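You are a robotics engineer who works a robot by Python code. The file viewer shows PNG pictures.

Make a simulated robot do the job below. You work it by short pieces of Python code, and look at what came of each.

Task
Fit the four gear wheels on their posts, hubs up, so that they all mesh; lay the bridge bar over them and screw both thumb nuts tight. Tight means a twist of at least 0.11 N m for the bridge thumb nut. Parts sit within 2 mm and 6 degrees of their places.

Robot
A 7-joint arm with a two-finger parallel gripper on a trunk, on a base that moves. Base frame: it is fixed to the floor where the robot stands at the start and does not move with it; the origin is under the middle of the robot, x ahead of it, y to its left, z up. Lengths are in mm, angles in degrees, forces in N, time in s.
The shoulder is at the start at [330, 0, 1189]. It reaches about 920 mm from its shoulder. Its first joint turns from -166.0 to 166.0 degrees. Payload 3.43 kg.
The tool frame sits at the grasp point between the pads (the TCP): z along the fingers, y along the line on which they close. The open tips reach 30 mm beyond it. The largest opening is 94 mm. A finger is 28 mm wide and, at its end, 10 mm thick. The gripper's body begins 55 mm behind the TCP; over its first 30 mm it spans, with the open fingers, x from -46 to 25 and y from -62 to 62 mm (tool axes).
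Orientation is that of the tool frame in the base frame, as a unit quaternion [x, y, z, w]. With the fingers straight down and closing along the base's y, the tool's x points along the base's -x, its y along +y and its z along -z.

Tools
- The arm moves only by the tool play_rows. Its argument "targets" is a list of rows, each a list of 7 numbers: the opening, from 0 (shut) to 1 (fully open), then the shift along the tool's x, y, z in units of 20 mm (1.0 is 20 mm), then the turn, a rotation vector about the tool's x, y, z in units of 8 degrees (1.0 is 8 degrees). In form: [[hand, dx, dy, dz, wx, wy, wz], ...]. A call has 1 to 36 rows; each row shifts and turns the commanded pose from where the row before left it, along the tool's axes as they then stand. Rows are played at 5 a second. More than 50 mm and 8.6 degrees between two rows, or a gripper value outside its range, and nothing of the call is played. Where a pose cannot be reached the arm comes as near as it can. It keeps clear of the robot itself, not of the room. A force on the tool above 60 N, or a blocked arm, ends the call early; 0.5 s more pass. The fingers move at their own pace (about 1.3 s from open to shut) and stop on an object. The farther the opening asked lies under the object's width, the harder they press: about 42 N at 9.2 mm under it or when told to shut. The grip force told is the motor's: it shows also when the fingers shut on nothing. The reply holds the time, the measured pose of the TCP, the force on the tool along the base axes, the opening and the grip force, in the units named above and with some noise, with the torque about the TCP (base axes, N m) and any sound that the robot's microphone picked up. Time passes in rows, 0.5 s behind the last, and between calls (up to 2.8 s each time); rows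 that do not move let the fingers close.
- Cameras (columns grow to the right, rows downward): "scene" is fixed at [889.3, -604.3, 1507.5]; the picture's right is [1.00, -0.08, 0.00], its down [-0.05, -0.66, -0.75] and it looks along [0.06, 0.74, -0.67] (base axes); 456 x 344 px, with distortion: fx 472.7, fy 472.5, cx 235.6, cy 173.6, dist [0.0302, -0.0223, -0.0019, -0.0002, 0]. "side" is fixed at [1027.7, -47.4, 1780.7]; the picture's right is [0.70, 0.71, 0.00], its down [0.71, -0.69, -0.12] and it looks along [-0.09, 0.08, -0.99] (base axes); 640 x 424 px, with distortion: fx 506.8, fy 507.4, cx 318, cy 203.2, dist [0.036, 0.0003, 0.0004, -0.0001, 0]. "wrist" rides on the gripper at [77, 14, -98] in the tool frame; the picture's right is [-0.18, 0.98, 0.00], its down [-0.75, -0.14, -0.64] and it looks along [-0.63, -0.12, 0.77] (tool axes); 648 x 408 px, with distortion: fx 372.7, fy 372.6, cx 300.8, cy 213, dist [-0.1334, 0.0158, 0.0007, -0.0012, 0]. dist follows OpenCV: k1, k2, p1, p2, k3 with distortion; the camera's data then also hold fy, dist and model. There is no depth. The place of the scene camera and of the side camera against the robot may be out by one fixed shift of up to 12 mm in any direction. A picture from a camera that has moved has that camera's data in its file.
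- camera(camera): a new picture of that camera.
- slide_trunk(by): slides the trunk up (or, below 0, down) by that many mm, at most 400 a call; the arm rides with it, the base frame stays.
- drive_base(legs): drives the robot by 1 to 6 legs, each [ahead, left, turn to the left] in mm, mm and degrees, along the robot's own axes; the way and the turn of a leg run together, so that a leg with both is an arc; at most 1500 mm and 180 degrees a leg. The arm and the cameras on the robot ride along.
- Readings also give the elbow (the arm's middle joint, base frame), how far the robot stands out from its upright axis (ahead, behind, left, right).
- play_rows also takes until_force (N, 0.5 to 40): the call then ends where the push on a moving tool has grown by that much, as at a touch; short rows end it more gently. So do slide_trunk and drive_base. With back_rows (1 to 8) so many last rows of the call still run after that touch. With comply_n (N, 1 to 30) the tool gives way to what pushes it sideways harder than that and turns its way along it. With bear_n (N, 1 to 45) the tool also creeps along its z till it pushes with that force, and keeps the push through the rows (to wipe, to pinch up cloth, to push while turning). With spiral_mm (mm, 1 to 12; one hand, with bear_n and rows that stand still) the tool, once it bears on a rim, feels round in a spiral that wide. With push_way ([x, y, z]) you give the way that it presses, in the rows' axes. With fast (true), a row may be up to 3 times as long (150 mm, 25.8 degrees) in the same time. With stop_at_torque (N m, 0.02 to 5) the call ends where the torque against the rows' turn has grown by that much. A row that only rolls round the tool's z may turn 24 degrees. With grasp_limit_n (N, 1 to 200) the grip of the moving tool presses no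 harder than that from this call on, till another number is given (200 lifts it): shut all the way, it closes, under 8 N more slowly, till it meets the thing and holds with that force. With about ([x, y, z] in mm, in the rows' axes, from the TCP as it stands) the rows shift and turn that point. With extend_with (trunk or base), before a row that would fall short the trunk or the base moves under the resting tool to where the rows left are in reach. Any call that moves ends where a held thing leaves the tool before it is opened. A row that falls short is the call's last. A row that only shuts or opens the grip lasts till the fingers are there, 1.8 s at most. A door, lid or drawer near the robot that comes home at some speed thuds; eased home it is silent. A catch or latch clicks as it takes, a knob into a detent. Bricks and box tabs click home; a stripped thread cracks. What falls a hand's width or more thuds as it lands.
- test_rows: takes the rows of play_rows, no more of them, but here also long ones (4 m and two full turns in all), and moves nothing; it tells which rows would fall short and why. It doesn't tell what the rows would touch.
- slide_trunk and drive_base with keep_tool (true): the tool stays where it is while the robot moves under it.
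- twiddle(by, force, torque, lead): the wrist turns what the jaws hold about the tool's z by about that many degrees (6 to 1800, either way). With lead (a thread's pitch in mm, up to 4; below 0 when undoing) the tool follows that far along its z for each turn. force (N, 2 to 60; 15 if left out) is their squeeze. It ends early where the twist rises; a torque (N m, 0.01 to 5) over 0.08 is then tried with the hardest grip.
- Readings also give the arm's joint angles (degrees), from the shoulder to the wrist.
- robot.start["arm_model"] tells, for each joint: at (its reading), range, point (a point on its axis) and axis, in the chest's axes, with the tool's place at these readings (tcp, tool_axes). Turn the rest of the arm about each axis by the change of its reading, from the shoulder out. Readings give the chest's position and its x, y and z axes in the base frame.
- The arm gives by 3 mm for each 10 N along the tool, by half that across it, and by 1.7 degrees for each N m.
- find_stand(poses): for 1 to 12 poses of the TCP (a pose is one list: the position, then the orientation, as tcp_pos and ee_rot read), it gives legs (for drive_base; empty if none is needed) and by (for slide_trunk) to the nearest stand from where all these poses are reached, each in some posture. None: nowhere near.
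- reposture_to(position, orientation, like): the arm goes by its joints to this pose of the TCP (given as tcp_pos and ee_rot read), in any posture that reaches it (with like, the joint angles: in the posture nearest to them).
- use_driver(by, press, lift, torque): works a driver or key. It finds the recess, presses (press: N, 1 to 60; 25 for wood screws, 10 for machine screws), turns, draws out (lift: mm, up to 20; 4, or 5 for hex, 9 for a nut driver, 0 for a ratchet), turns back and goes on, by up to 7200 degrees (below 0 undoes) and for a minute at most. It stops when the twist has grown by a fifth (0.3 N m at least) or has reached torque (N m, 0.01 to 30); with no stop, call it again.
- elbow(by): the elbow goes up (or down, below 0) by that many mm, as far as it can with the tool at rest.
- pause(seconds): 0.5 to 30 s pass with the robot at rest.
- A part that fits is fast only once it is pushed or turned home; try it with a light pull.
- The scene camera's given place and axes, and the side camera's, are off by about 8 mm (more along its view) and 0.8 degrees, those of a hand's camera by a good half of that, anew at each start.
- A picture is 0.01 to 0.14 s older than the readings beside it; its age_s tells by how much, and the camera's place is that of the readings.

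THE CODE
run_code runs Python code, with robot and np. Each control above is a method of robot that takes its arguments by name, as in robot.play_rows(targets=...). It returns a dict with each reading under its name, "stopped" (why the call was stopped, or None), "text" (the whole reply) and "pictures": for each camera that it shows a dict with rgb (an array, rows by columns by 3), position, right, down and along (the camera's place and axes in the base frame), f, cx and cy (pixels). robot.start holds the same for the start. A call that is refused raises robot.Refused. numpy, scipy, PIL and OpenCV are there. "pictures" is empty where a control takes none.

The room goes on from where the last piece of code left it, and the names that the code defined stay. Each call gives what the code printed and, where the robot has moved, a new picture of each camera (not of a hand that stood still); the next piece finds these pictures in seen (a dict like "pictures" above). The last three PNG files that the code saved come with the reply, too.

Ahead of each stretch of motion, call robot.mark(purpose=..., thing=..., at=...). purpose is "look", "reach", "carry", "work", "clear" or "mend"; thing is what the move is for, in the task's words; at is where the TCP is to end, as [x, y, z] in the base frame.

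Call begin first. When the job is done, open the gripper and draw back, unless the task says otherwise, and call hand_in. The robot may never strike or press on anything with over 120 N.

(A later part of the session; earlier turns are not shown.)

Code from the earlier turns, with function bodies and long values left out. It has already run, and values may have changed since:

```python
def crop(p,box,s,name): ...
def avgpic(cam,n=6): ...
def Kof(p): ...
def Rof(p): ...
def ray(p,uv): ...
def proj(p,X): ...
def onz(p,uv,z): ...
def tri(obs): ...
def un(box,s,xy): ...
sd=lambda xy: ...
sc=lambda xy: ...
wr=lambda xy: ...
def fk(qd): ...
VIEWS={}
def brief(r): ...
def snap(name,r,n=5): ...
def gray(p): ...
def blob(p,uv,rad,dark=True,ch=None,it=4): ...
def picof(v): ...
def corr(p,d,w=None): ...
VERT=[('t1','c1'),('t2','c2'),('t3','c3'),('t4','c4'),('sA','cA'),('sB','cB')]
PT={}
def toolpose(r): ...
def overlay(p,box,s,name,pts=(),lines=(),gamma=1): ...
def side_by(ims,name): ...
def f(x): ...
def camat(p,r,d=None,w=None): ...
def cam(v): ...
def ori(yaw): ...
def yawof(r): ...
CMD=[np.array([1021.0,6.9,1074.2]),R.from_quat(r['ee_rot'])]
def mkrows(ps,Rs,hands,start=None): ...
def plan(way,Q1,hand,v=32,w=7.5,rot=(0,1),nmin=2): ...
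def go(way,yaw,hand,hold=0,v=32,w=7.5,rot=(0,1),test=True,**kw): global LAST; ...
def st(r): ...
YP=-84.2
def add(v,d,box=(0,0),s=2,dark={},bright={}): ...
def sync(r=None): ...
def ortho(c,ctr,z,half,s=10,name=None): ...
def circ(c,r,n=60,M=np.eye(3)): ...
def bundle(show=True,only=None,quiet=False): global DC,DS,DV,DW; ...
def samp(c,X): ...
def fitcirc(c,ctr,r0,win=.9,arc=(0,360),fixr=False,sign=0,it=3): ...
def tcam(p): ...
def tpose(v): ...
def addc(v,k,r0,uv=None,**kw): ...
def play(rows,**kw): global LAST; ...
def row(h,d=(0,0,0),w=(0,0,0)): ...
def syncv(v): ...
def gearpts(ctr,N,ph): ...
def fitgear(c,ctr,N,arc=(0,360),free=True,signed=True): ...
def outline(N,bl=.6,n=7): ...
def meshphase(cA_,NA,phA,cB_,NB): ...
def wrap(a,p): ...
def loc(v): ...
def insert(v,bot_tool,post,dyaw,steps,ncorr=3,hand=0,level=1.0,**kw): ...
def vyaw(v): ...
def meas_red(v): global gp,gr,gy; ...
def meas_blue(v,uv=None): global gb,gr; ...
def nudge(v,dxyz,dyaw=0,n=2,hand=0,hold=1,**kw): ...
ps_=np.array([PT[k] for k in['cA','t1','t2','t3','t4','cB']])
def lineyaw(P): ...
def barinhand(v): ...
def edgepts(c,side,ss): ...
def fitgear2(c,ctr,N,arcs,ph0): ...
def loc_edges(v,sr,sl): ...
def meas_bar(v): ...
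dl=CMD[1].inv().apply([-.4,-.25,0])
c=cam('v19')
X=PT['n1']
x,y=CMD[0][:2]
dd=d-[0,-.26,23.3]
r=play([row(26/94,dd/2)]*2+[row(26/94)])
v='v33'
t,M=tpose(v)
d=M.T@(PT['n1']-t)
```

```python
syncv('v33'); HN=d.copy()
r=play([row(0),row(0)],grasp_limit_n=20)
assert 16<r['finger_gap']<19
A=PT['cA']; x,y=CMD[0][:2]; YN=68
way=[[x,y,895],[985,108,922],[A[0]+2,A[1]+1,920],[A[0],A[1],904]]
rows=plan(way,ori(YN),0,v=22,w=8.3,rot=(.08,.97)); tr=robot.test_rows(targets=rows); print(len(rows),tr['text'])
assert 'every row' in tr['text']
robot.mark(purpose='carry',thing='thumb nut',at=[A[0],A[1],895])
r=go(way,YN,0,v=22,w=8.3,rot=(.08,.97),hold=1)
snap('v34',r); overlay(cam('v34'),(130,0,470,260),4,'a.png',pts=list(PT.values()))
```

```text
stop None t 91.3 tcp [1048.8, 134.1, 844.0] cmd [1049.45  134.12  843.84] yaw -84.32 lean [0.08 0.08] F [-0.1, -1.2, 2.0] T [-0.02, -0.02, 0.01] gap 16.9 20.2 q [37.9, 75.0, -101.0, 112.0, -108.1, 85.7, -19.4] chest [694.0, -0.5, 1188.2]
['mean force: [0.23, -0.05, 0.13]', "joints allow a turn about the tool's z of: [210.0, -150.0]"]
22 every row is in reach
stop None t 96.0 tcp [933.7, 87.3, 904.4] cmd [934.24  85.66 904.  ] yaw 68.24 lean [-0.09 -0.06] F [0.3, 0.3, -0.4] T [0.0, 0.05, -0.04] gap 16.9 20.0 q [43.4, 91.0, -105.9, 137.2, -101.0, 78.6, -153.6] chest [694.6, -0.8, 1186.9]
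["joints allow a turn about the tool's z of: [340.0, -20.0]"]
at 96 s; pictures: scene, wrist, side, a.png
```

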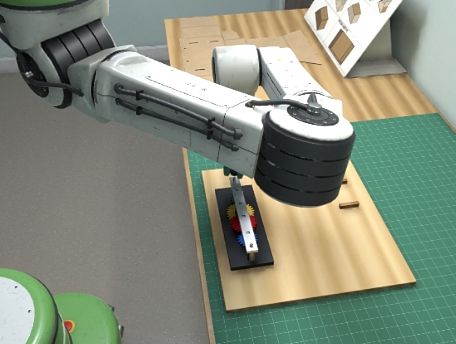

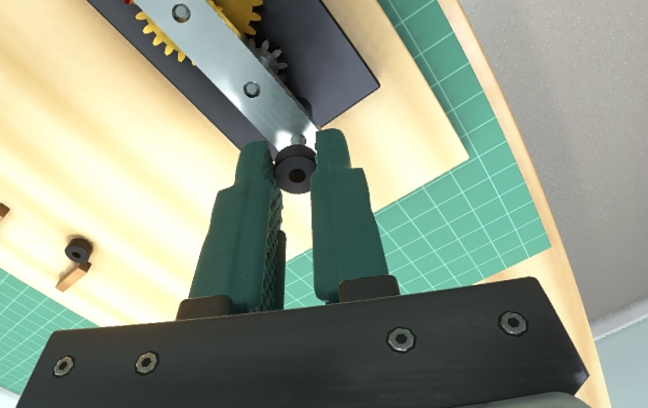

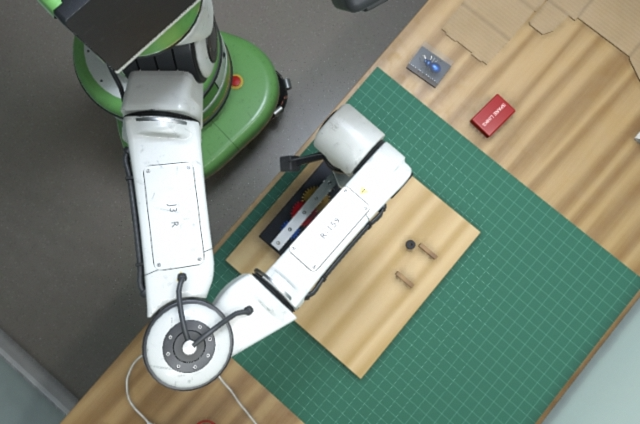

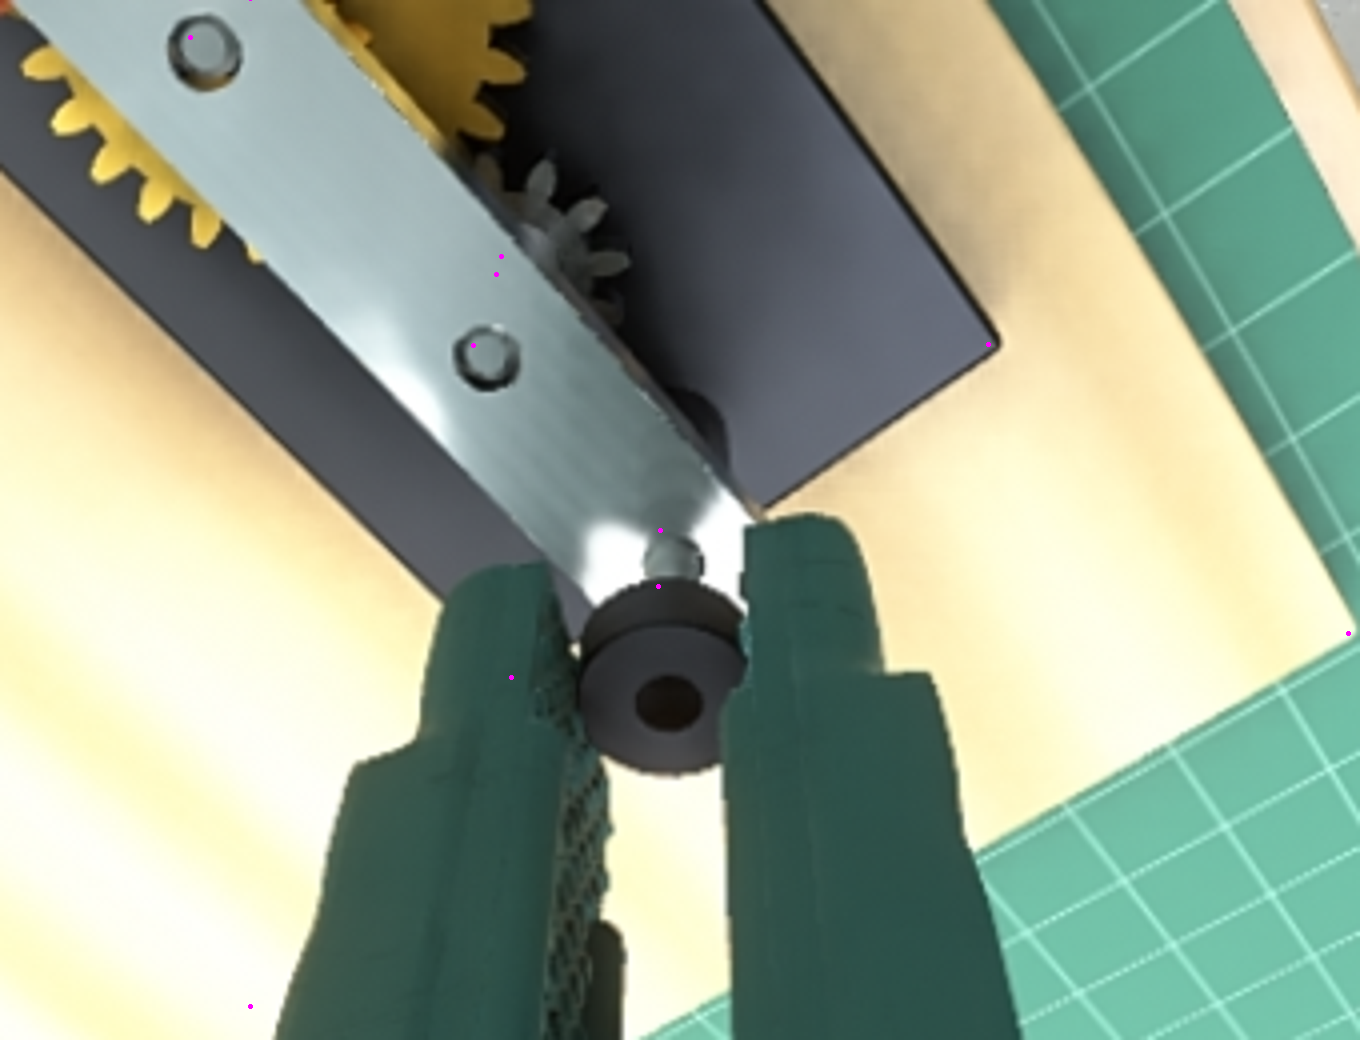

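```python
for i in range(1,5): PT['u%d'%i]=PT['t%d'%i]+[0,0,.9]; VERT.append(('t%d'%i,'u%d'%i))
PT['uA']=PT['cA']+[0,0,5.9]; PT['uB']=PT['cB']+[0,0,5.9]
v='v34'; B2=((130,0),4)
addc(v,'u1',3.4,un(*B2,(487,357)),sign=1,win=.6); addc(v,'u2',3.4,un(*B2,(205,51)),sign=1,win=.6); addc(v,'n2',3.2,(76,254),sign=1); add(v,{'p1':(1001,346)},*B2); add(v,{'b1':(469.5,158.5)},s=1); loc(v)
def meas_nut(v,S_):
    t,M=tpose(v); tc=tcam(VIEWS[v]['p']); h=fitcirc(tc,HN,3.2,sign=1); o=fitcirc(tc,HN,9,sign=1,arc=(150,250))
    b=t+M@(h[0]+[0,0,11.2]); print('hole',h,'outer',o,'\ntool',t,'lean',np.degrees(M[:2,2]),'bottom',b,'err',(PT[S_]-b)[:2]); return (PT[S_]-b)*[1,1,0]
d=meas_nut(v,'cA'); print(fitcirc(cam(v),PT['uA'],3.4,sign=1,arc=(150,350),win=.7),PT['uA'])
overlay(cam('v34'),(40,0,480,290),3,'a.png',pts=[PT[k] for k in['u1','u2','uA','n2','p1','b1']],gamma=.8)
```

```text
v34 u1 [-0.6  1.6  0. ] r 3.36 e 0.055
v34 u2 [-0.43  1.78  0.  ] r 3.39 e 0.045
v34 n2 [-1.01  1.44  0.  ] r 3.06 e 0.052
p1 [379.88  86.12] shift [0. 0.] pred err [3.05 0.37]
b1 [469.5 158.5] shift [0. 0.] pred err [2.69 0.41]
loc v34 [ 0.79 -1.66 -0.18  0.18 -0.09 -0.13] {'u1': [0.2, -0.2], 'u2': [-0.2, -0.9], 'n2': [0.4, 0.2], 'p1': [-0.1, 1.0], 'b1': [-0.4, 0.2]}
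hole (array([ 0.07, -0.22, 23.43]), np.float64(3.19), np.float64(0.03)) outer (array([ 0.95, -0.06, 23.43]), np.float64(9.28), np.float64(0.047)) 
tool [934.49  85.64 904.22] lean [-0.01  0.12] bottom [934.67  85.56 869.59] err [-0.43  0.09]
(array([934.19,  85.39, 853.71]), np.float64(3.31), np.float64(0.053)) [934.24  85.66 853.71]
at 96 s; pictures: a.png
```

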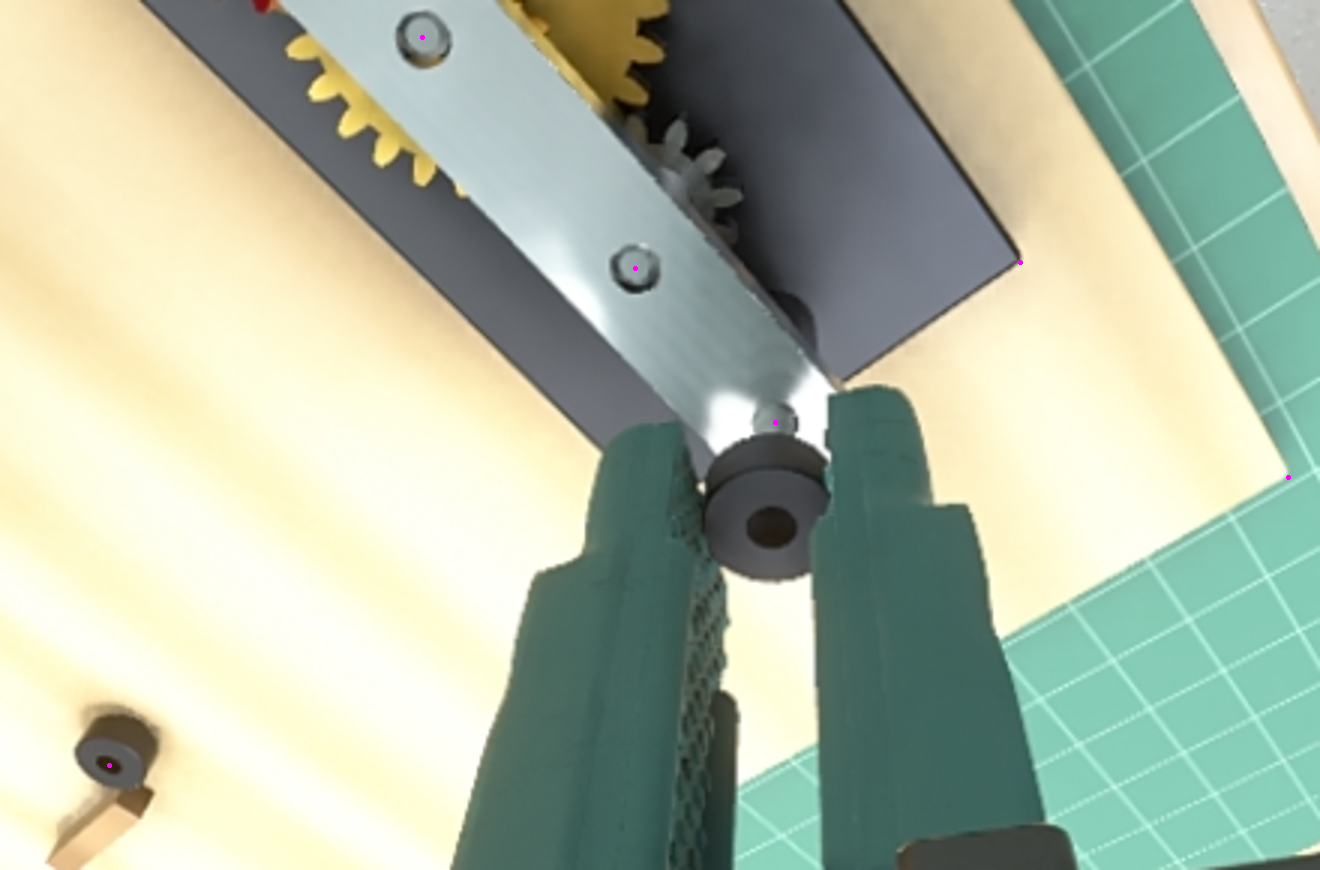

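```python
syncv('v34'); dl=CMD[1].inv().apply(d*.8)
r=play([row(0,dl+[0,0,1.5])]+[row(0,(0,0,s)) for s in[2,2,1.5,1,1,1,1,1,1,1,1]],until_force=3.5)
snap('v35',r); v='v35'
def locbar(v,ks):
    for i in range(3):
        for k in ks: addc(v,k,3.4,sign=1,win=[1.8,1,.6][i])
        loc(v)
import io,contextlib
def quiet(f,*a,**k):
    with contextlib.redirect_stdout(io.StringIO()): return f(*a,**k)
DV[v]=DV['v34'].copy(); quiet(locbar,v,['u1','u2','n2']); loc(v); d=meas_nut(v,'cA')
overlay(cam(v),(40,0,480,290),3,'a.png',pts=[PT[k] for k in['u1','u2','uA','n2','p1','b1']],gamma=.7)
```

```text
planned [934.15  85.75 889.22]
stop stopped in row 9: the force on the tool changed by as much as was asked; the commanded pose now lies on the row's line, as far along as the tool got t 98.4 tcp [935.1, 87.7, 893.3] cmd [935.1  87.7 893.3] yaw 68.14 lean [-0.25 -0.03] F [-1.2, 0.7, -1.9] T [0.03, -0.04, -0.02] gap 16.9 20.3 q [43.4, 90.1, -107.5, 136.8, -102.7, 78.0, -153.5] chest [694.6, -0.7, 1186.9]
["joints allow a turn about the tool's z of: [340.0, -20.0]", "stopped in row 9: the force on the tool changed by as much as was asked; the commanded pose now lies on the row's line, as far along as the tool got"]
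loc v35 [-1.48 -2.74  0.38  0.01 -0.1  -0.03] {'u1': [-0.1, -0.1], 'u2': [0.1, -0.1], 'n2': [-0.1, 0.2]}
hole (array([-0.51, -0.21, 23.43]), np.float64(3.16), np.float64(0.036)) outer (array([-0.52, -0.32, 23.43]), np.float64(8.42), np.float64(0.052)) 
tool [933.62  84.96 893.68] lean [-0.15 -0.02] bottom [933.91  85.34 859.05] err [0.33 0.32]
at 98 s; pictures: scene, wrist, side, a.png
```

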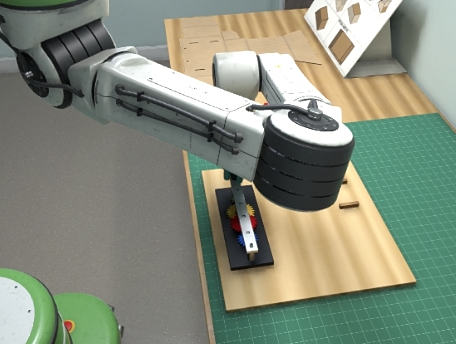

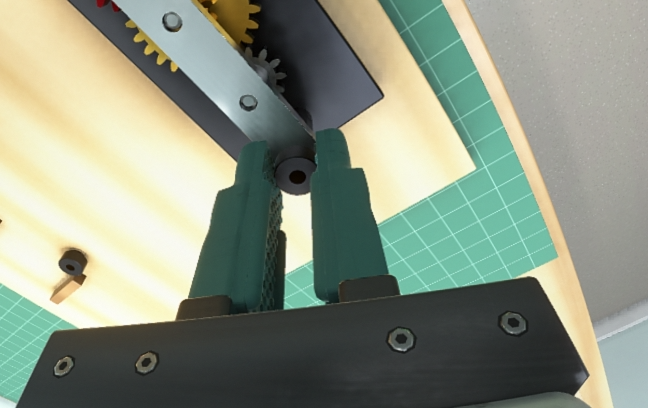

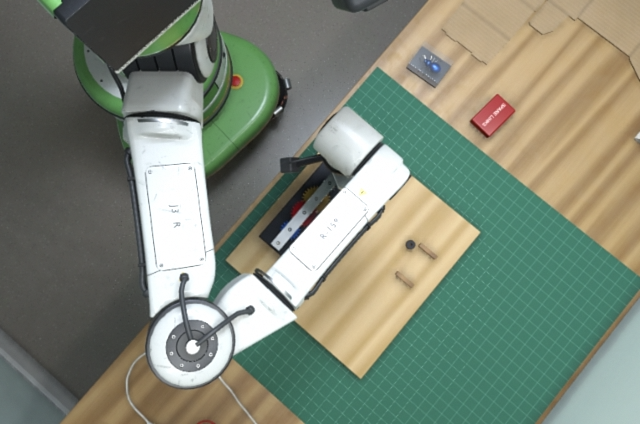

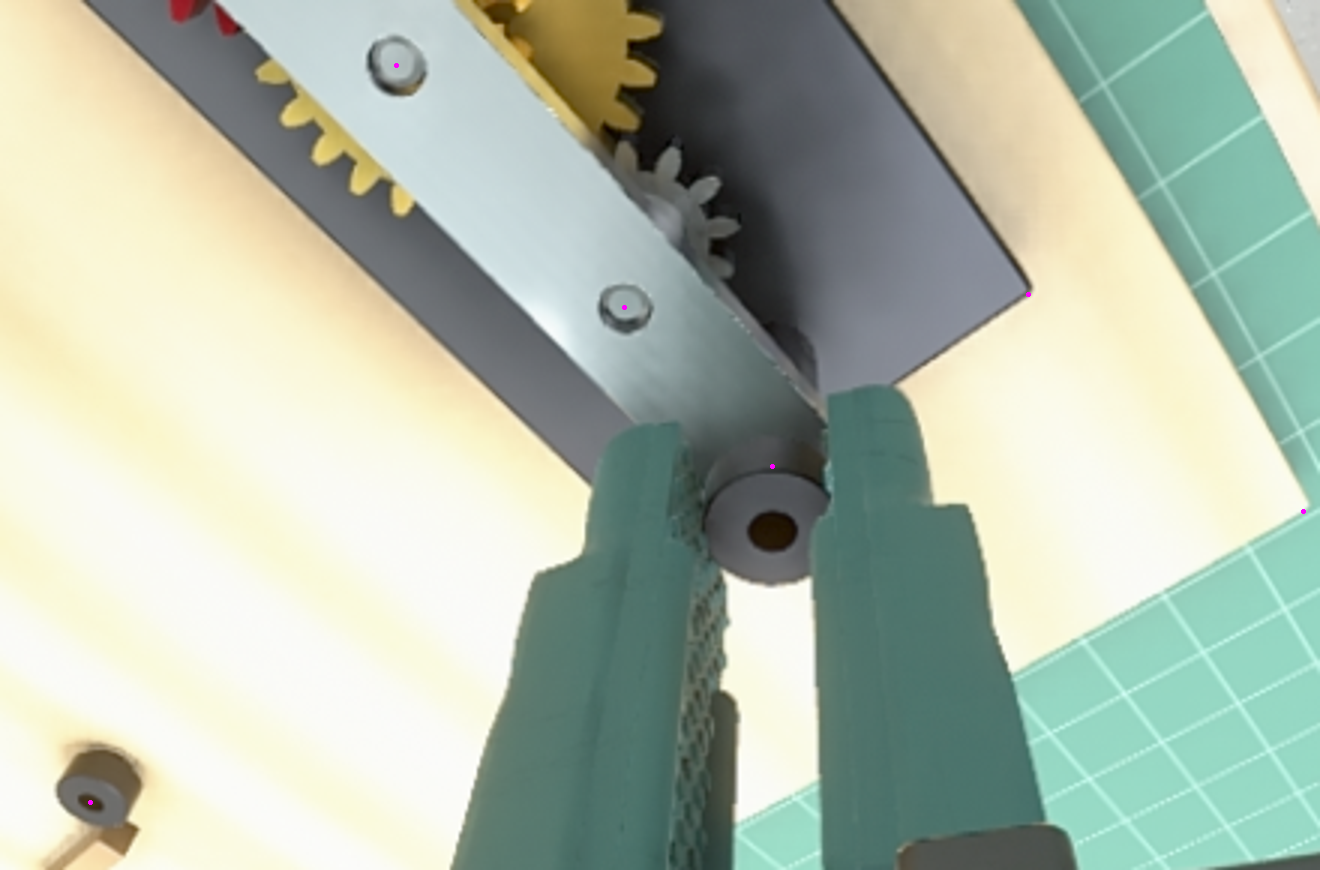

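```python
ims=[]
for v in['v34','v35']:
    tc=tcam(VIEWS[v]['p']); h=np.array([.07,-.22,23.43])
    ims.append(overlay(tc,(267,138,327,200),11,None,lines=[circ(h,9),circ(h,3.2),circ(h+[0,0,8],9)],gamma=.55))
side_by(ims,'a.png')
sp=avgpic('scene'); overlay(corr(sp,DC),(215,160,265,210),16,'b.png',gamma=.8)
```

```text
at 98 s; pictures: a.png, b.png
```

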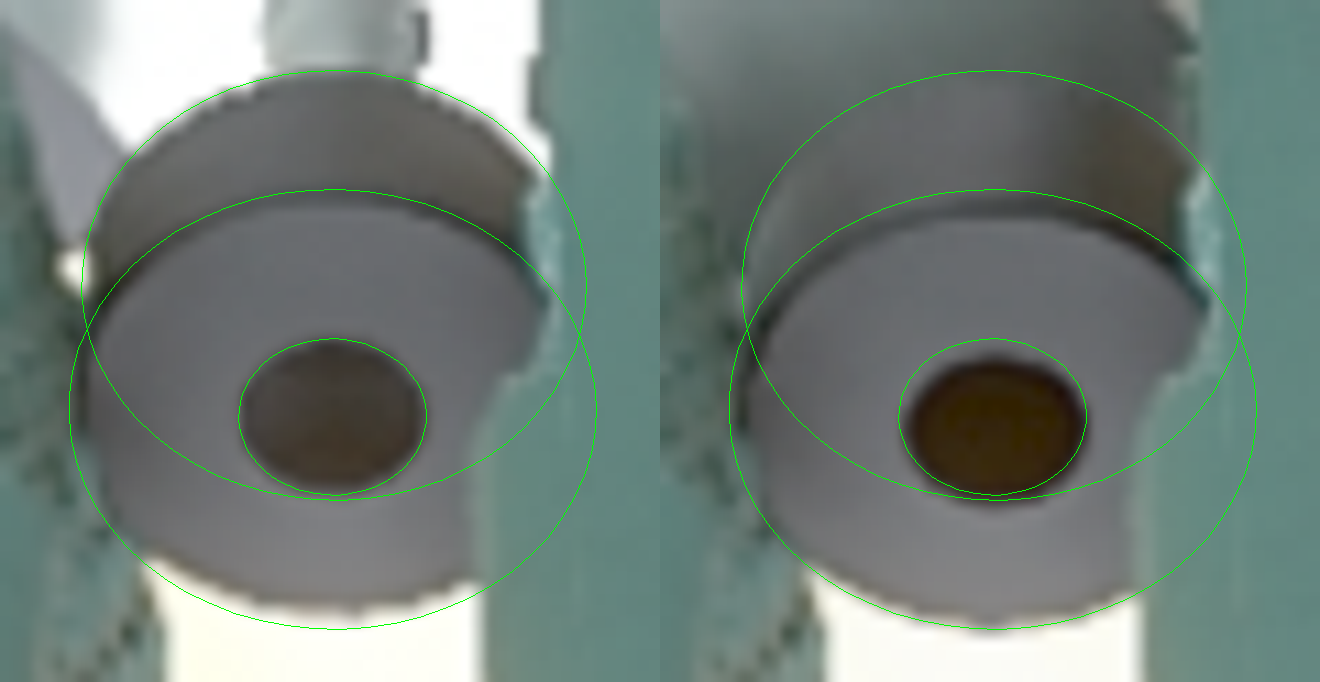

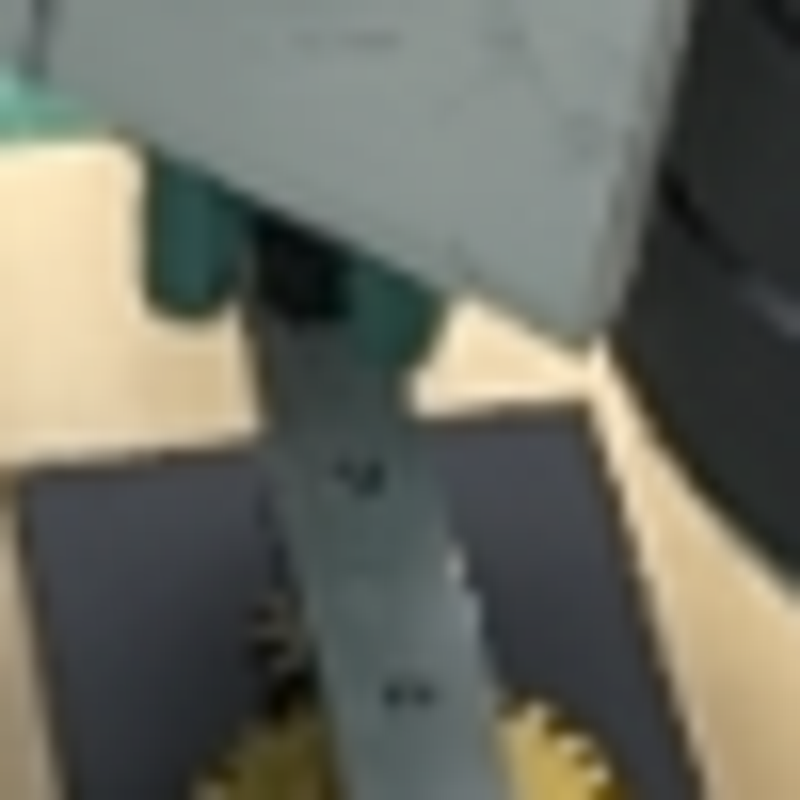

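```python
syncv('v35'); dl=CMD[1].inv().apply([.2,.3,0])
robot.mark(purpose='work',thing='thumb nut',at=[A[0],A[1],888])
rows=[row(0,dl,(0,0,6))]+[row(0,(0,0,0),(0,0,a)) for a in[12,18]+[22]*12+[12]]
print(robot.test_rows(targets=rows)['text'])
r=play(rows,bear_n=4,stop_at_torque=.1)
snap('v36',r); overlay(cam('v36'),(100,0,500,290),3,'a.png',pts=[PT[k] for k in['u1','u2','uA','p2','p1','b1']],gamma=.7)
```

```text
every row is in reach
planned [933.82  85.26 893.68]
stop None t 102.5 tcp [933.5, 86.3, 893.1] cmd [933.5  86.3 893.1] yaw 116.50 lean [-0.26  0.02] F [-0.1, 0.5, 3.7] T [-0.01, 0.02, 0.04] gap 16.9 20.2 q [52.7, 53.5, -89.4, 137.7, -115.8, 116.4, 142.2] chest [694.6, -0.8, 1187.0]
["joints allow a turn about the tool's z of: [30.0, -330.0]"]
at 102 s; pictures: scene, wrist, side, a.png
```

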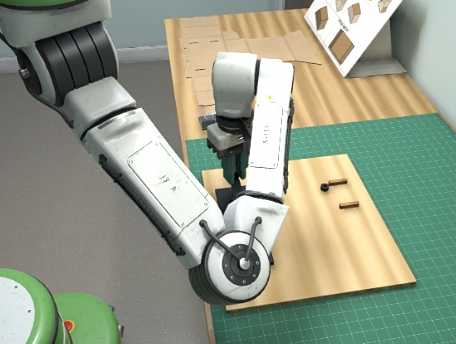

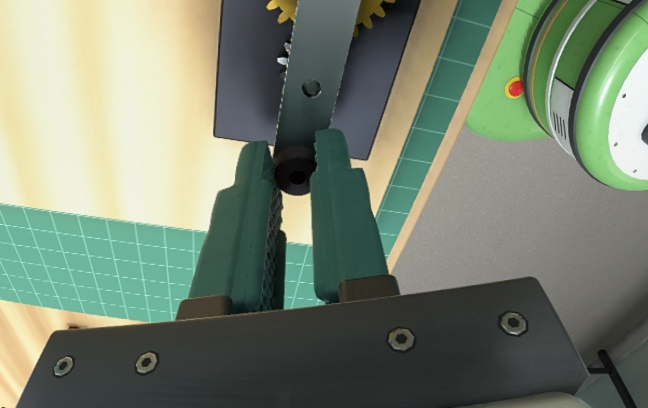

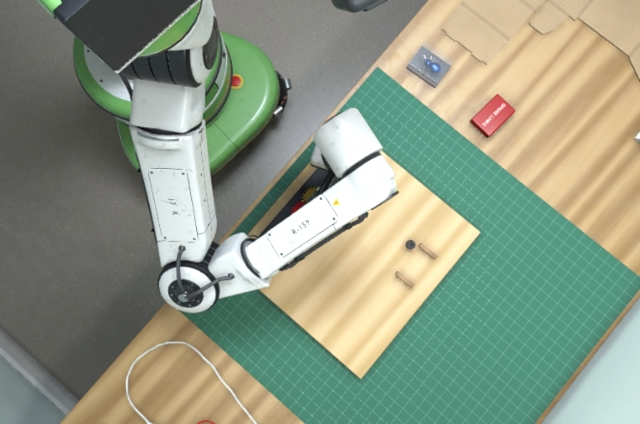

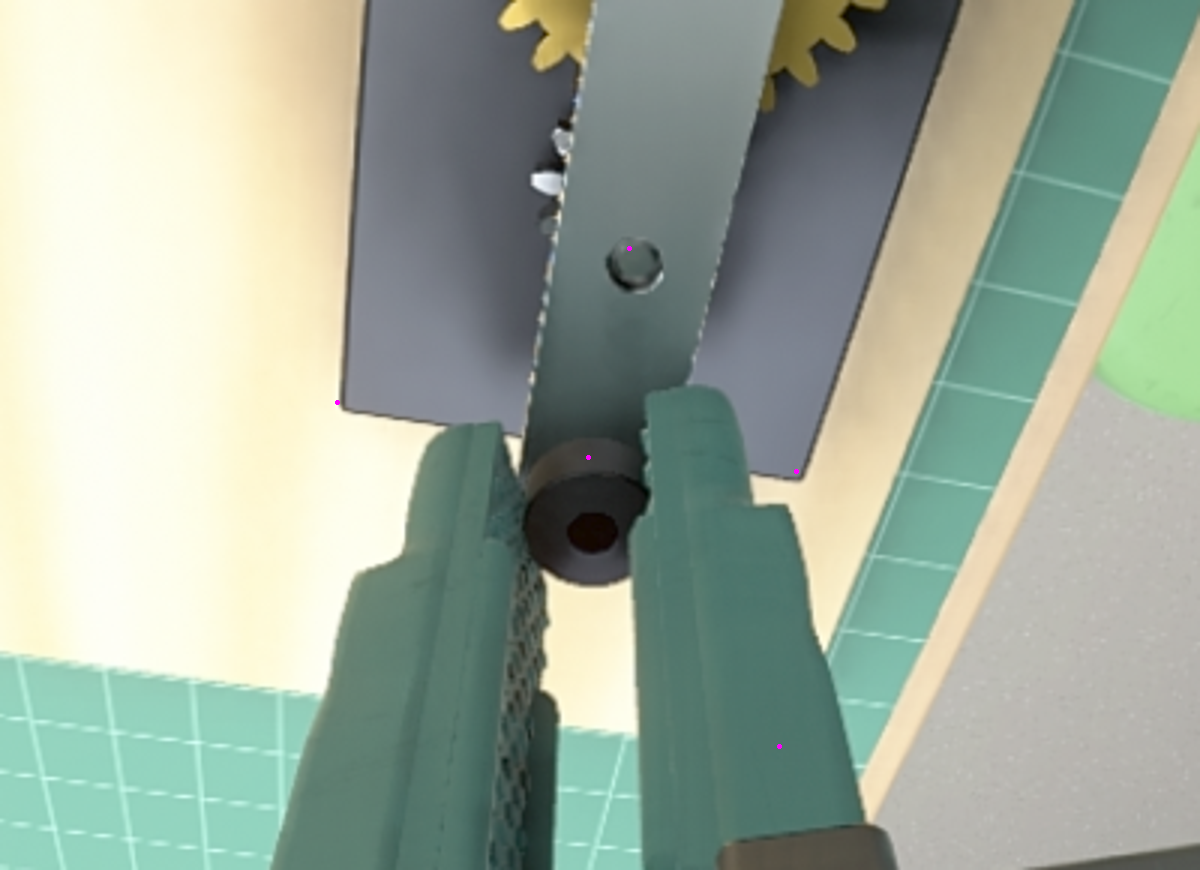

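```python
print(r['text']); print(VIEWS['v35']['r']['elbow'])
v='v36'; B3=((100,0),3)
addc(v,'u1',3.4,un(*B3,(635,264)),sign=1,win=.6); add(v,{'p2':(341,409),'p1':(802,480)},*B3); loc(v); meas_nut(v,'cA')
sp=avgpic('scene'); overlay(corr(sp,DC),(130,100,330,344),4,'b.png',gamma=.8,pts=[PT['sB'],r['elbow']])
```

```text
time_s: 102.5
tcp_pos: [933.5, 86.3, 893.1]
ee_rot: [0.85, -0.526, -0.002, 0.001]
force: [-0.1, 0.5, 3.7]
wrist_torque: [-0.01, 0.02, 0.04]
finger_gap: 16.9
gripper_force: 20.2
joint angles: [52.7, 53.5, -89.4, 137.7, -115.8, 116.4, 142.2]
elbow: [905.3, -214.4, 965.7]
joints allow a turn about the tool's z of: [30.0, -330.0]
trunk travel left (down, up): [-381.0, 229.0]
robot x, y, heading: [363.1, -1.0, -0.3]
stands out: [679.0, 450.0, 290.0, 295.0]
chest position: [694.6, -0.8, 1187.0]
chest axes: [[1.0, -0.0015, -0.0001], [0.0015, 1.0, 0.0], [0.0001, 0.0, 1.0]]
[992.5, -230.4, 1174.4]
v36 u1 [-1.07  1.77  0.  ] r 3.38 e 0.061
p2 [213.33 136.  ] shift [0. 0.] pred err [1.1  2.21]
p1 [367.   159.67] shift [0. 0.] pred err [1.69 2.8 ]
loc v36 [ 0.86 -1.2  -0.84  0.15 -0.04  0.01] {'u1': [0.1, -0.9], 'p2': [0.2, 0.7], 'p1': [-0.6, 0.1]}
hole (array([-0.72, -0.25, 23.43]), np.float64(3.2), np.float64(0.064)) outer (array([-1.24, -0.46, 23.43]), np.float64(7.96), np.float64(0.045)) 
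tool [934.36  85.1  892.26] lean [-0.21  0.17] bottom [934.14  85.95 857.64] err [ 0.1 -0.3]
at 102 s; pictures: b.png
```

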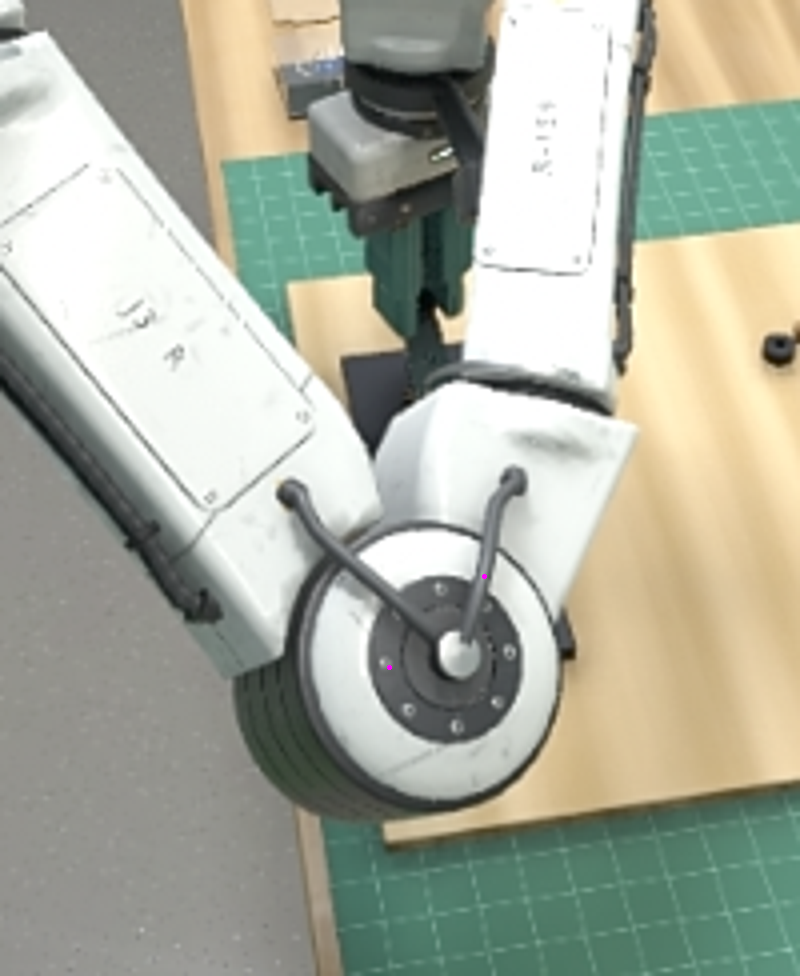

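```python
r=robot.twiddle(by=1800,force=15,torque=.18,lead=1); LAST=r; sync(r); print(r['text'])
snap('v37',r); overlay(cam('v37'),(100,0,500,290),3,'a.png',pts=[PT[k] for k in['u1','u2','uA','p2','p1','b1']],gamma=.7)
```

```text
time_s: 163.5
tcp_pos: [934.8, 86.6, 887.8]
ee_rot: [0.791, -0.612, -0.006, -0.003]
force: [-0.1, 0.5, 0.0]
mean force: [-0.67, 0.28, 0.63]
wrist_torque: [0.01, 0.0, 0.01]
finger_gap: 27.3
gripper_force: 0.0
joint angles: [47.9, 78.6, -102.4, 136.7, -106.5, 89.3, 165.5]
elbow: [967.4, -246.0, 1103.5]
trunk travel left (down, up): [-381.0, 229.0]
robot x, y, heading: [363.1, -1.0, -0.3]
stands out: [699.0, 450.0, 290.0, 310.0]
chest position: [694.6, -0.8, 1186.9]
chest axes: [[1.0, -0.0015, -0.0002], [0.0015, 1.0, 0.0], [0.0002, 0.0, 1.0]]
fingers rolled: 1450.0
strokes: 9
at 164 s; pictures: scene, wrist, side, a.png
```

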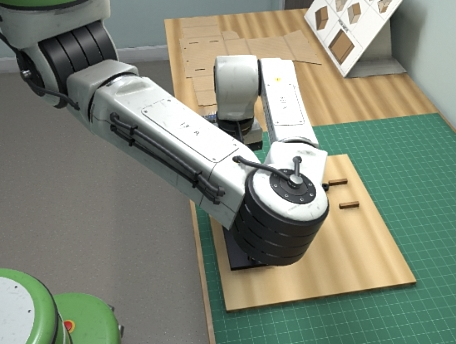

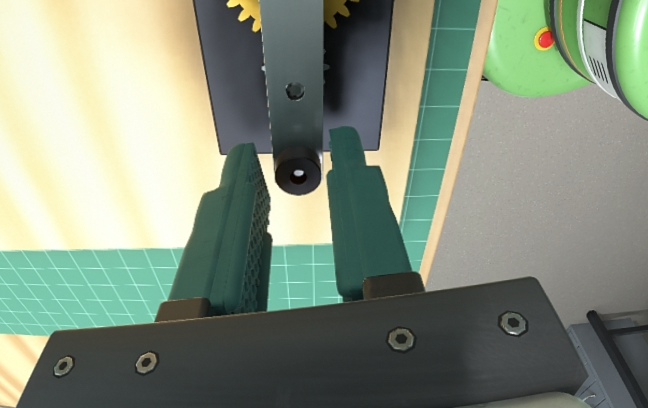

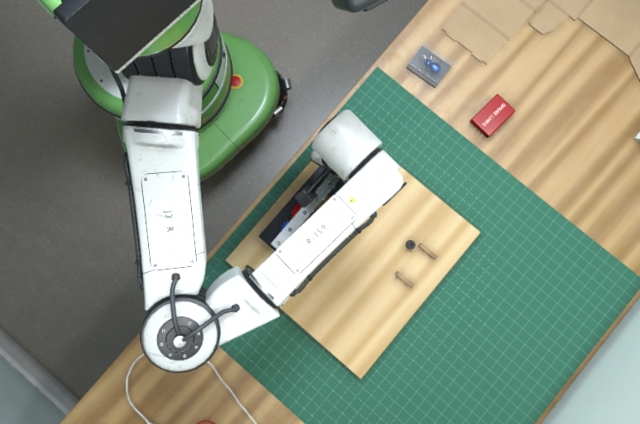

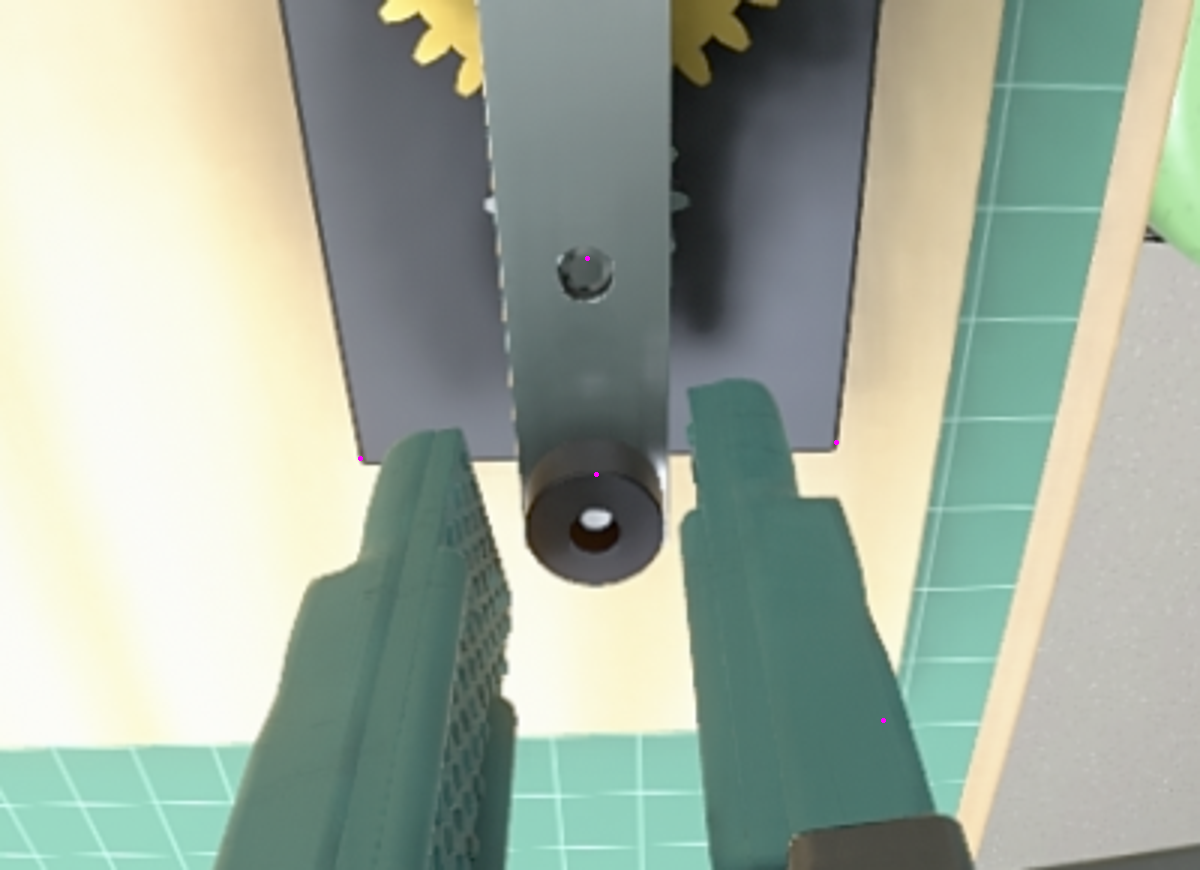

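```python
print(r['stopped'])
def nuttop(v,S_,uv):
    c=cam(v); X,rr,e=fitcirc(c,onz(c,uv,866),8.6,sign=1,arc=(vyaw(v)-50,vyaw(v)+50),fixr=True); uv=proj(c,X)[0]
    o,dr=ray(c,uv); s=((PT[S_]-o)[:2]@dr[:2])/(dr[:2]@dr[:2]); print('nut top',o+s*dr,e)
v='v37'; addc(v,'u1',3.4,un(*B3,(585,273)),sign=1,win=.6); add(v,{'p2':(361,464),'p1':(837,450)},*B3); loc(v); nuttop(v,'cA',un(*B3,(595,530)))
r=robot.twiddle(by=900,force=15,torque=.18,lead=1); LAST=r; sync(r); print(r['stopped'],r['text'])
snap('v38',r); overlay(cam('v38'),(100,0,500,290),3,'a.png',pts=[PT[k] for k in['u1','u2','uA','p2','p1','b1']],gamma=.7)
```

```text
None
v37 u1 [0.16 1.83 0.  ] r 3.28 e 0.081
p2 [220.   154.33] shift [0. 0.] pred err [0.08 1.99]
p1 [378.67 149.67] shift [0. 0.] pred err [0.26 2.45]
loc v37 [-0.1  -1.44 -0.39  0.15 -0.08 -0.05] {'u1': [0.3, -0.8], 'p2': [0.0, 0.6], 'p1': [-0.6, 0.1]}
nut top [934.39  85.67 864.25] 0.036
the twist at the wrist rose to the torque asked for time_s: 186.9
tcp_pos: [935.7, 87.4, 889.4]
ee_rot: [0.766, 0.643, 0.0, -0.008]
force: [-0.3, -0.8, 0.9]
mean force: [-0.53, 0.23, 0.38]
wrist_torque: [0.05, -0.01, 0.01]
finger_gap: 28.0
gripper_force: 0.1
joint angles: [40.8, 96.8, -112.8, 136.2, -101.6, 68.8, 16.1]
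elbow: [1000.8, -215.7, 1217.1]
trunk travel left (down, up): [-381.0, 229.0]
robot x, y, heading: [363.1, -1.0, -0.3]
stands out: [716.0, 450.0, 290.0, 294.0]
chest position: [694.6, -0.8, 1186.9]
chest axes: [[1.0, -0.0015, -0.0002], [0.0015, 1.0, 0.0], [0.0002, 0.0, 1.0]]
fingers rolled: 199.0
strokes: 4
stopped: the twist at the wrist rose to the torque asked for
at 187 s; pictures: scene, wrist, side, a.png
```

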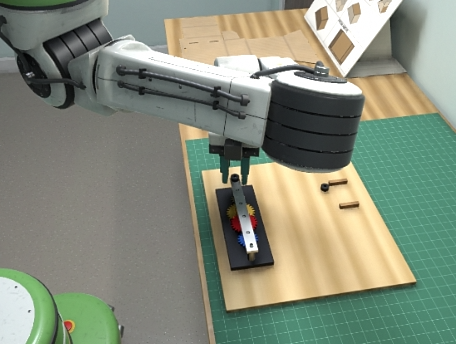

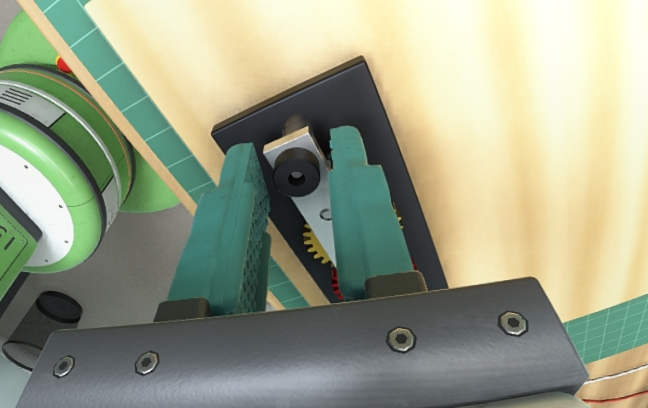

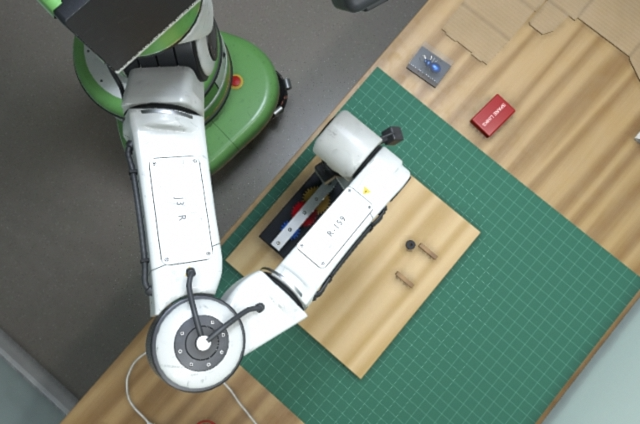

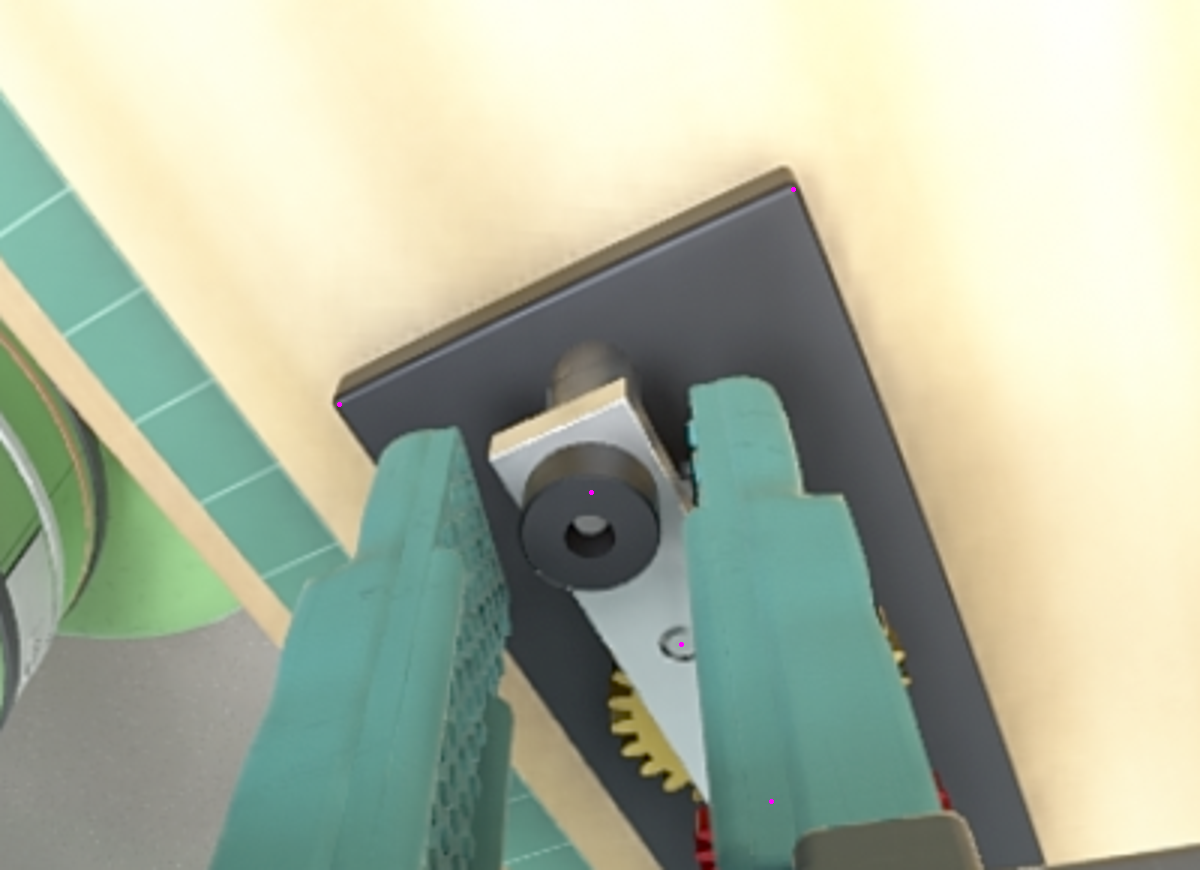

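```python
v='v38'; add(v,{'p2':(796,187),'p1':(333,404),'u1':(679,643)},*B3); loc(v); nuttop(v,'cA',un(*B3,(590,535)))
X=PT['n2']; x,y=CMD[0][:2]; YN=30
way=[[x,y,910],[x,y,935],[X[0],X[1],915],[X[0],X[1],875],[X[0],X[1],849]]
rows=plan(way,ori(YN),28/94,v=25,w=8.3,rot=(.1,.88)); tr=robot.test_rows(targets=rows); print(len(rows),tr['text'])
assert 'every row' in tr['text']
robot.mark(purpose='reach',thing='second thumb nut',at=[X[0],X[1],844])
r=go(way,YN,28/94,v=25,w=8.3,rot=(.1,.88),hold=1)
snap('v39',r); t,M=toolpose(r)
overlay(cam('v39'),(100,0,540,320),3,'b.png',pts=[X,PT['b2'],PT['b3']],lines=[[t+M@[0,0,10],t+M@[0,0,40]]],gamma=.7)
```

```text
p2 [365.  62.] shift [0. 0.] pred err [ 0.87 -0.97]
p1 [210.67 134.33] shift [0. 0.] pred err [-2.12 -0.25]
u1 [326. 214.] shift [0. 0.] pred err [-0.72 -0.61]
loc v38 [ 0.01 -0.82 -0.95 -0.02 -0.03  0.05] {'p2': [-1.2, -0.1], 'p1': [0.8, -0.3], 'u1': [0.1, 0.6]}
nut top [934.62  85.5  864.34] 0.054
21 every row is in reach
stop None t 191.5 tcp [1126.5, 89.6, 848.4] cmd [1126.32   89.92  849.  ] yaw 30.13 lean [-0.16 -0.28] F [-0.7, -0.7, -0.1] T [0.0, 0.03, 0.03] gap 28.0 0.1 q [36.3, 91.9, -113.0, 99.7, -92.2, 67.3, -146.7] chest [694.7, -0.7, 1186.9]
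["joints allow a turn about the tool's z of: [320.0, -20.0]"]
at 191 s; pictures: scene, wrist, side, b.png
```

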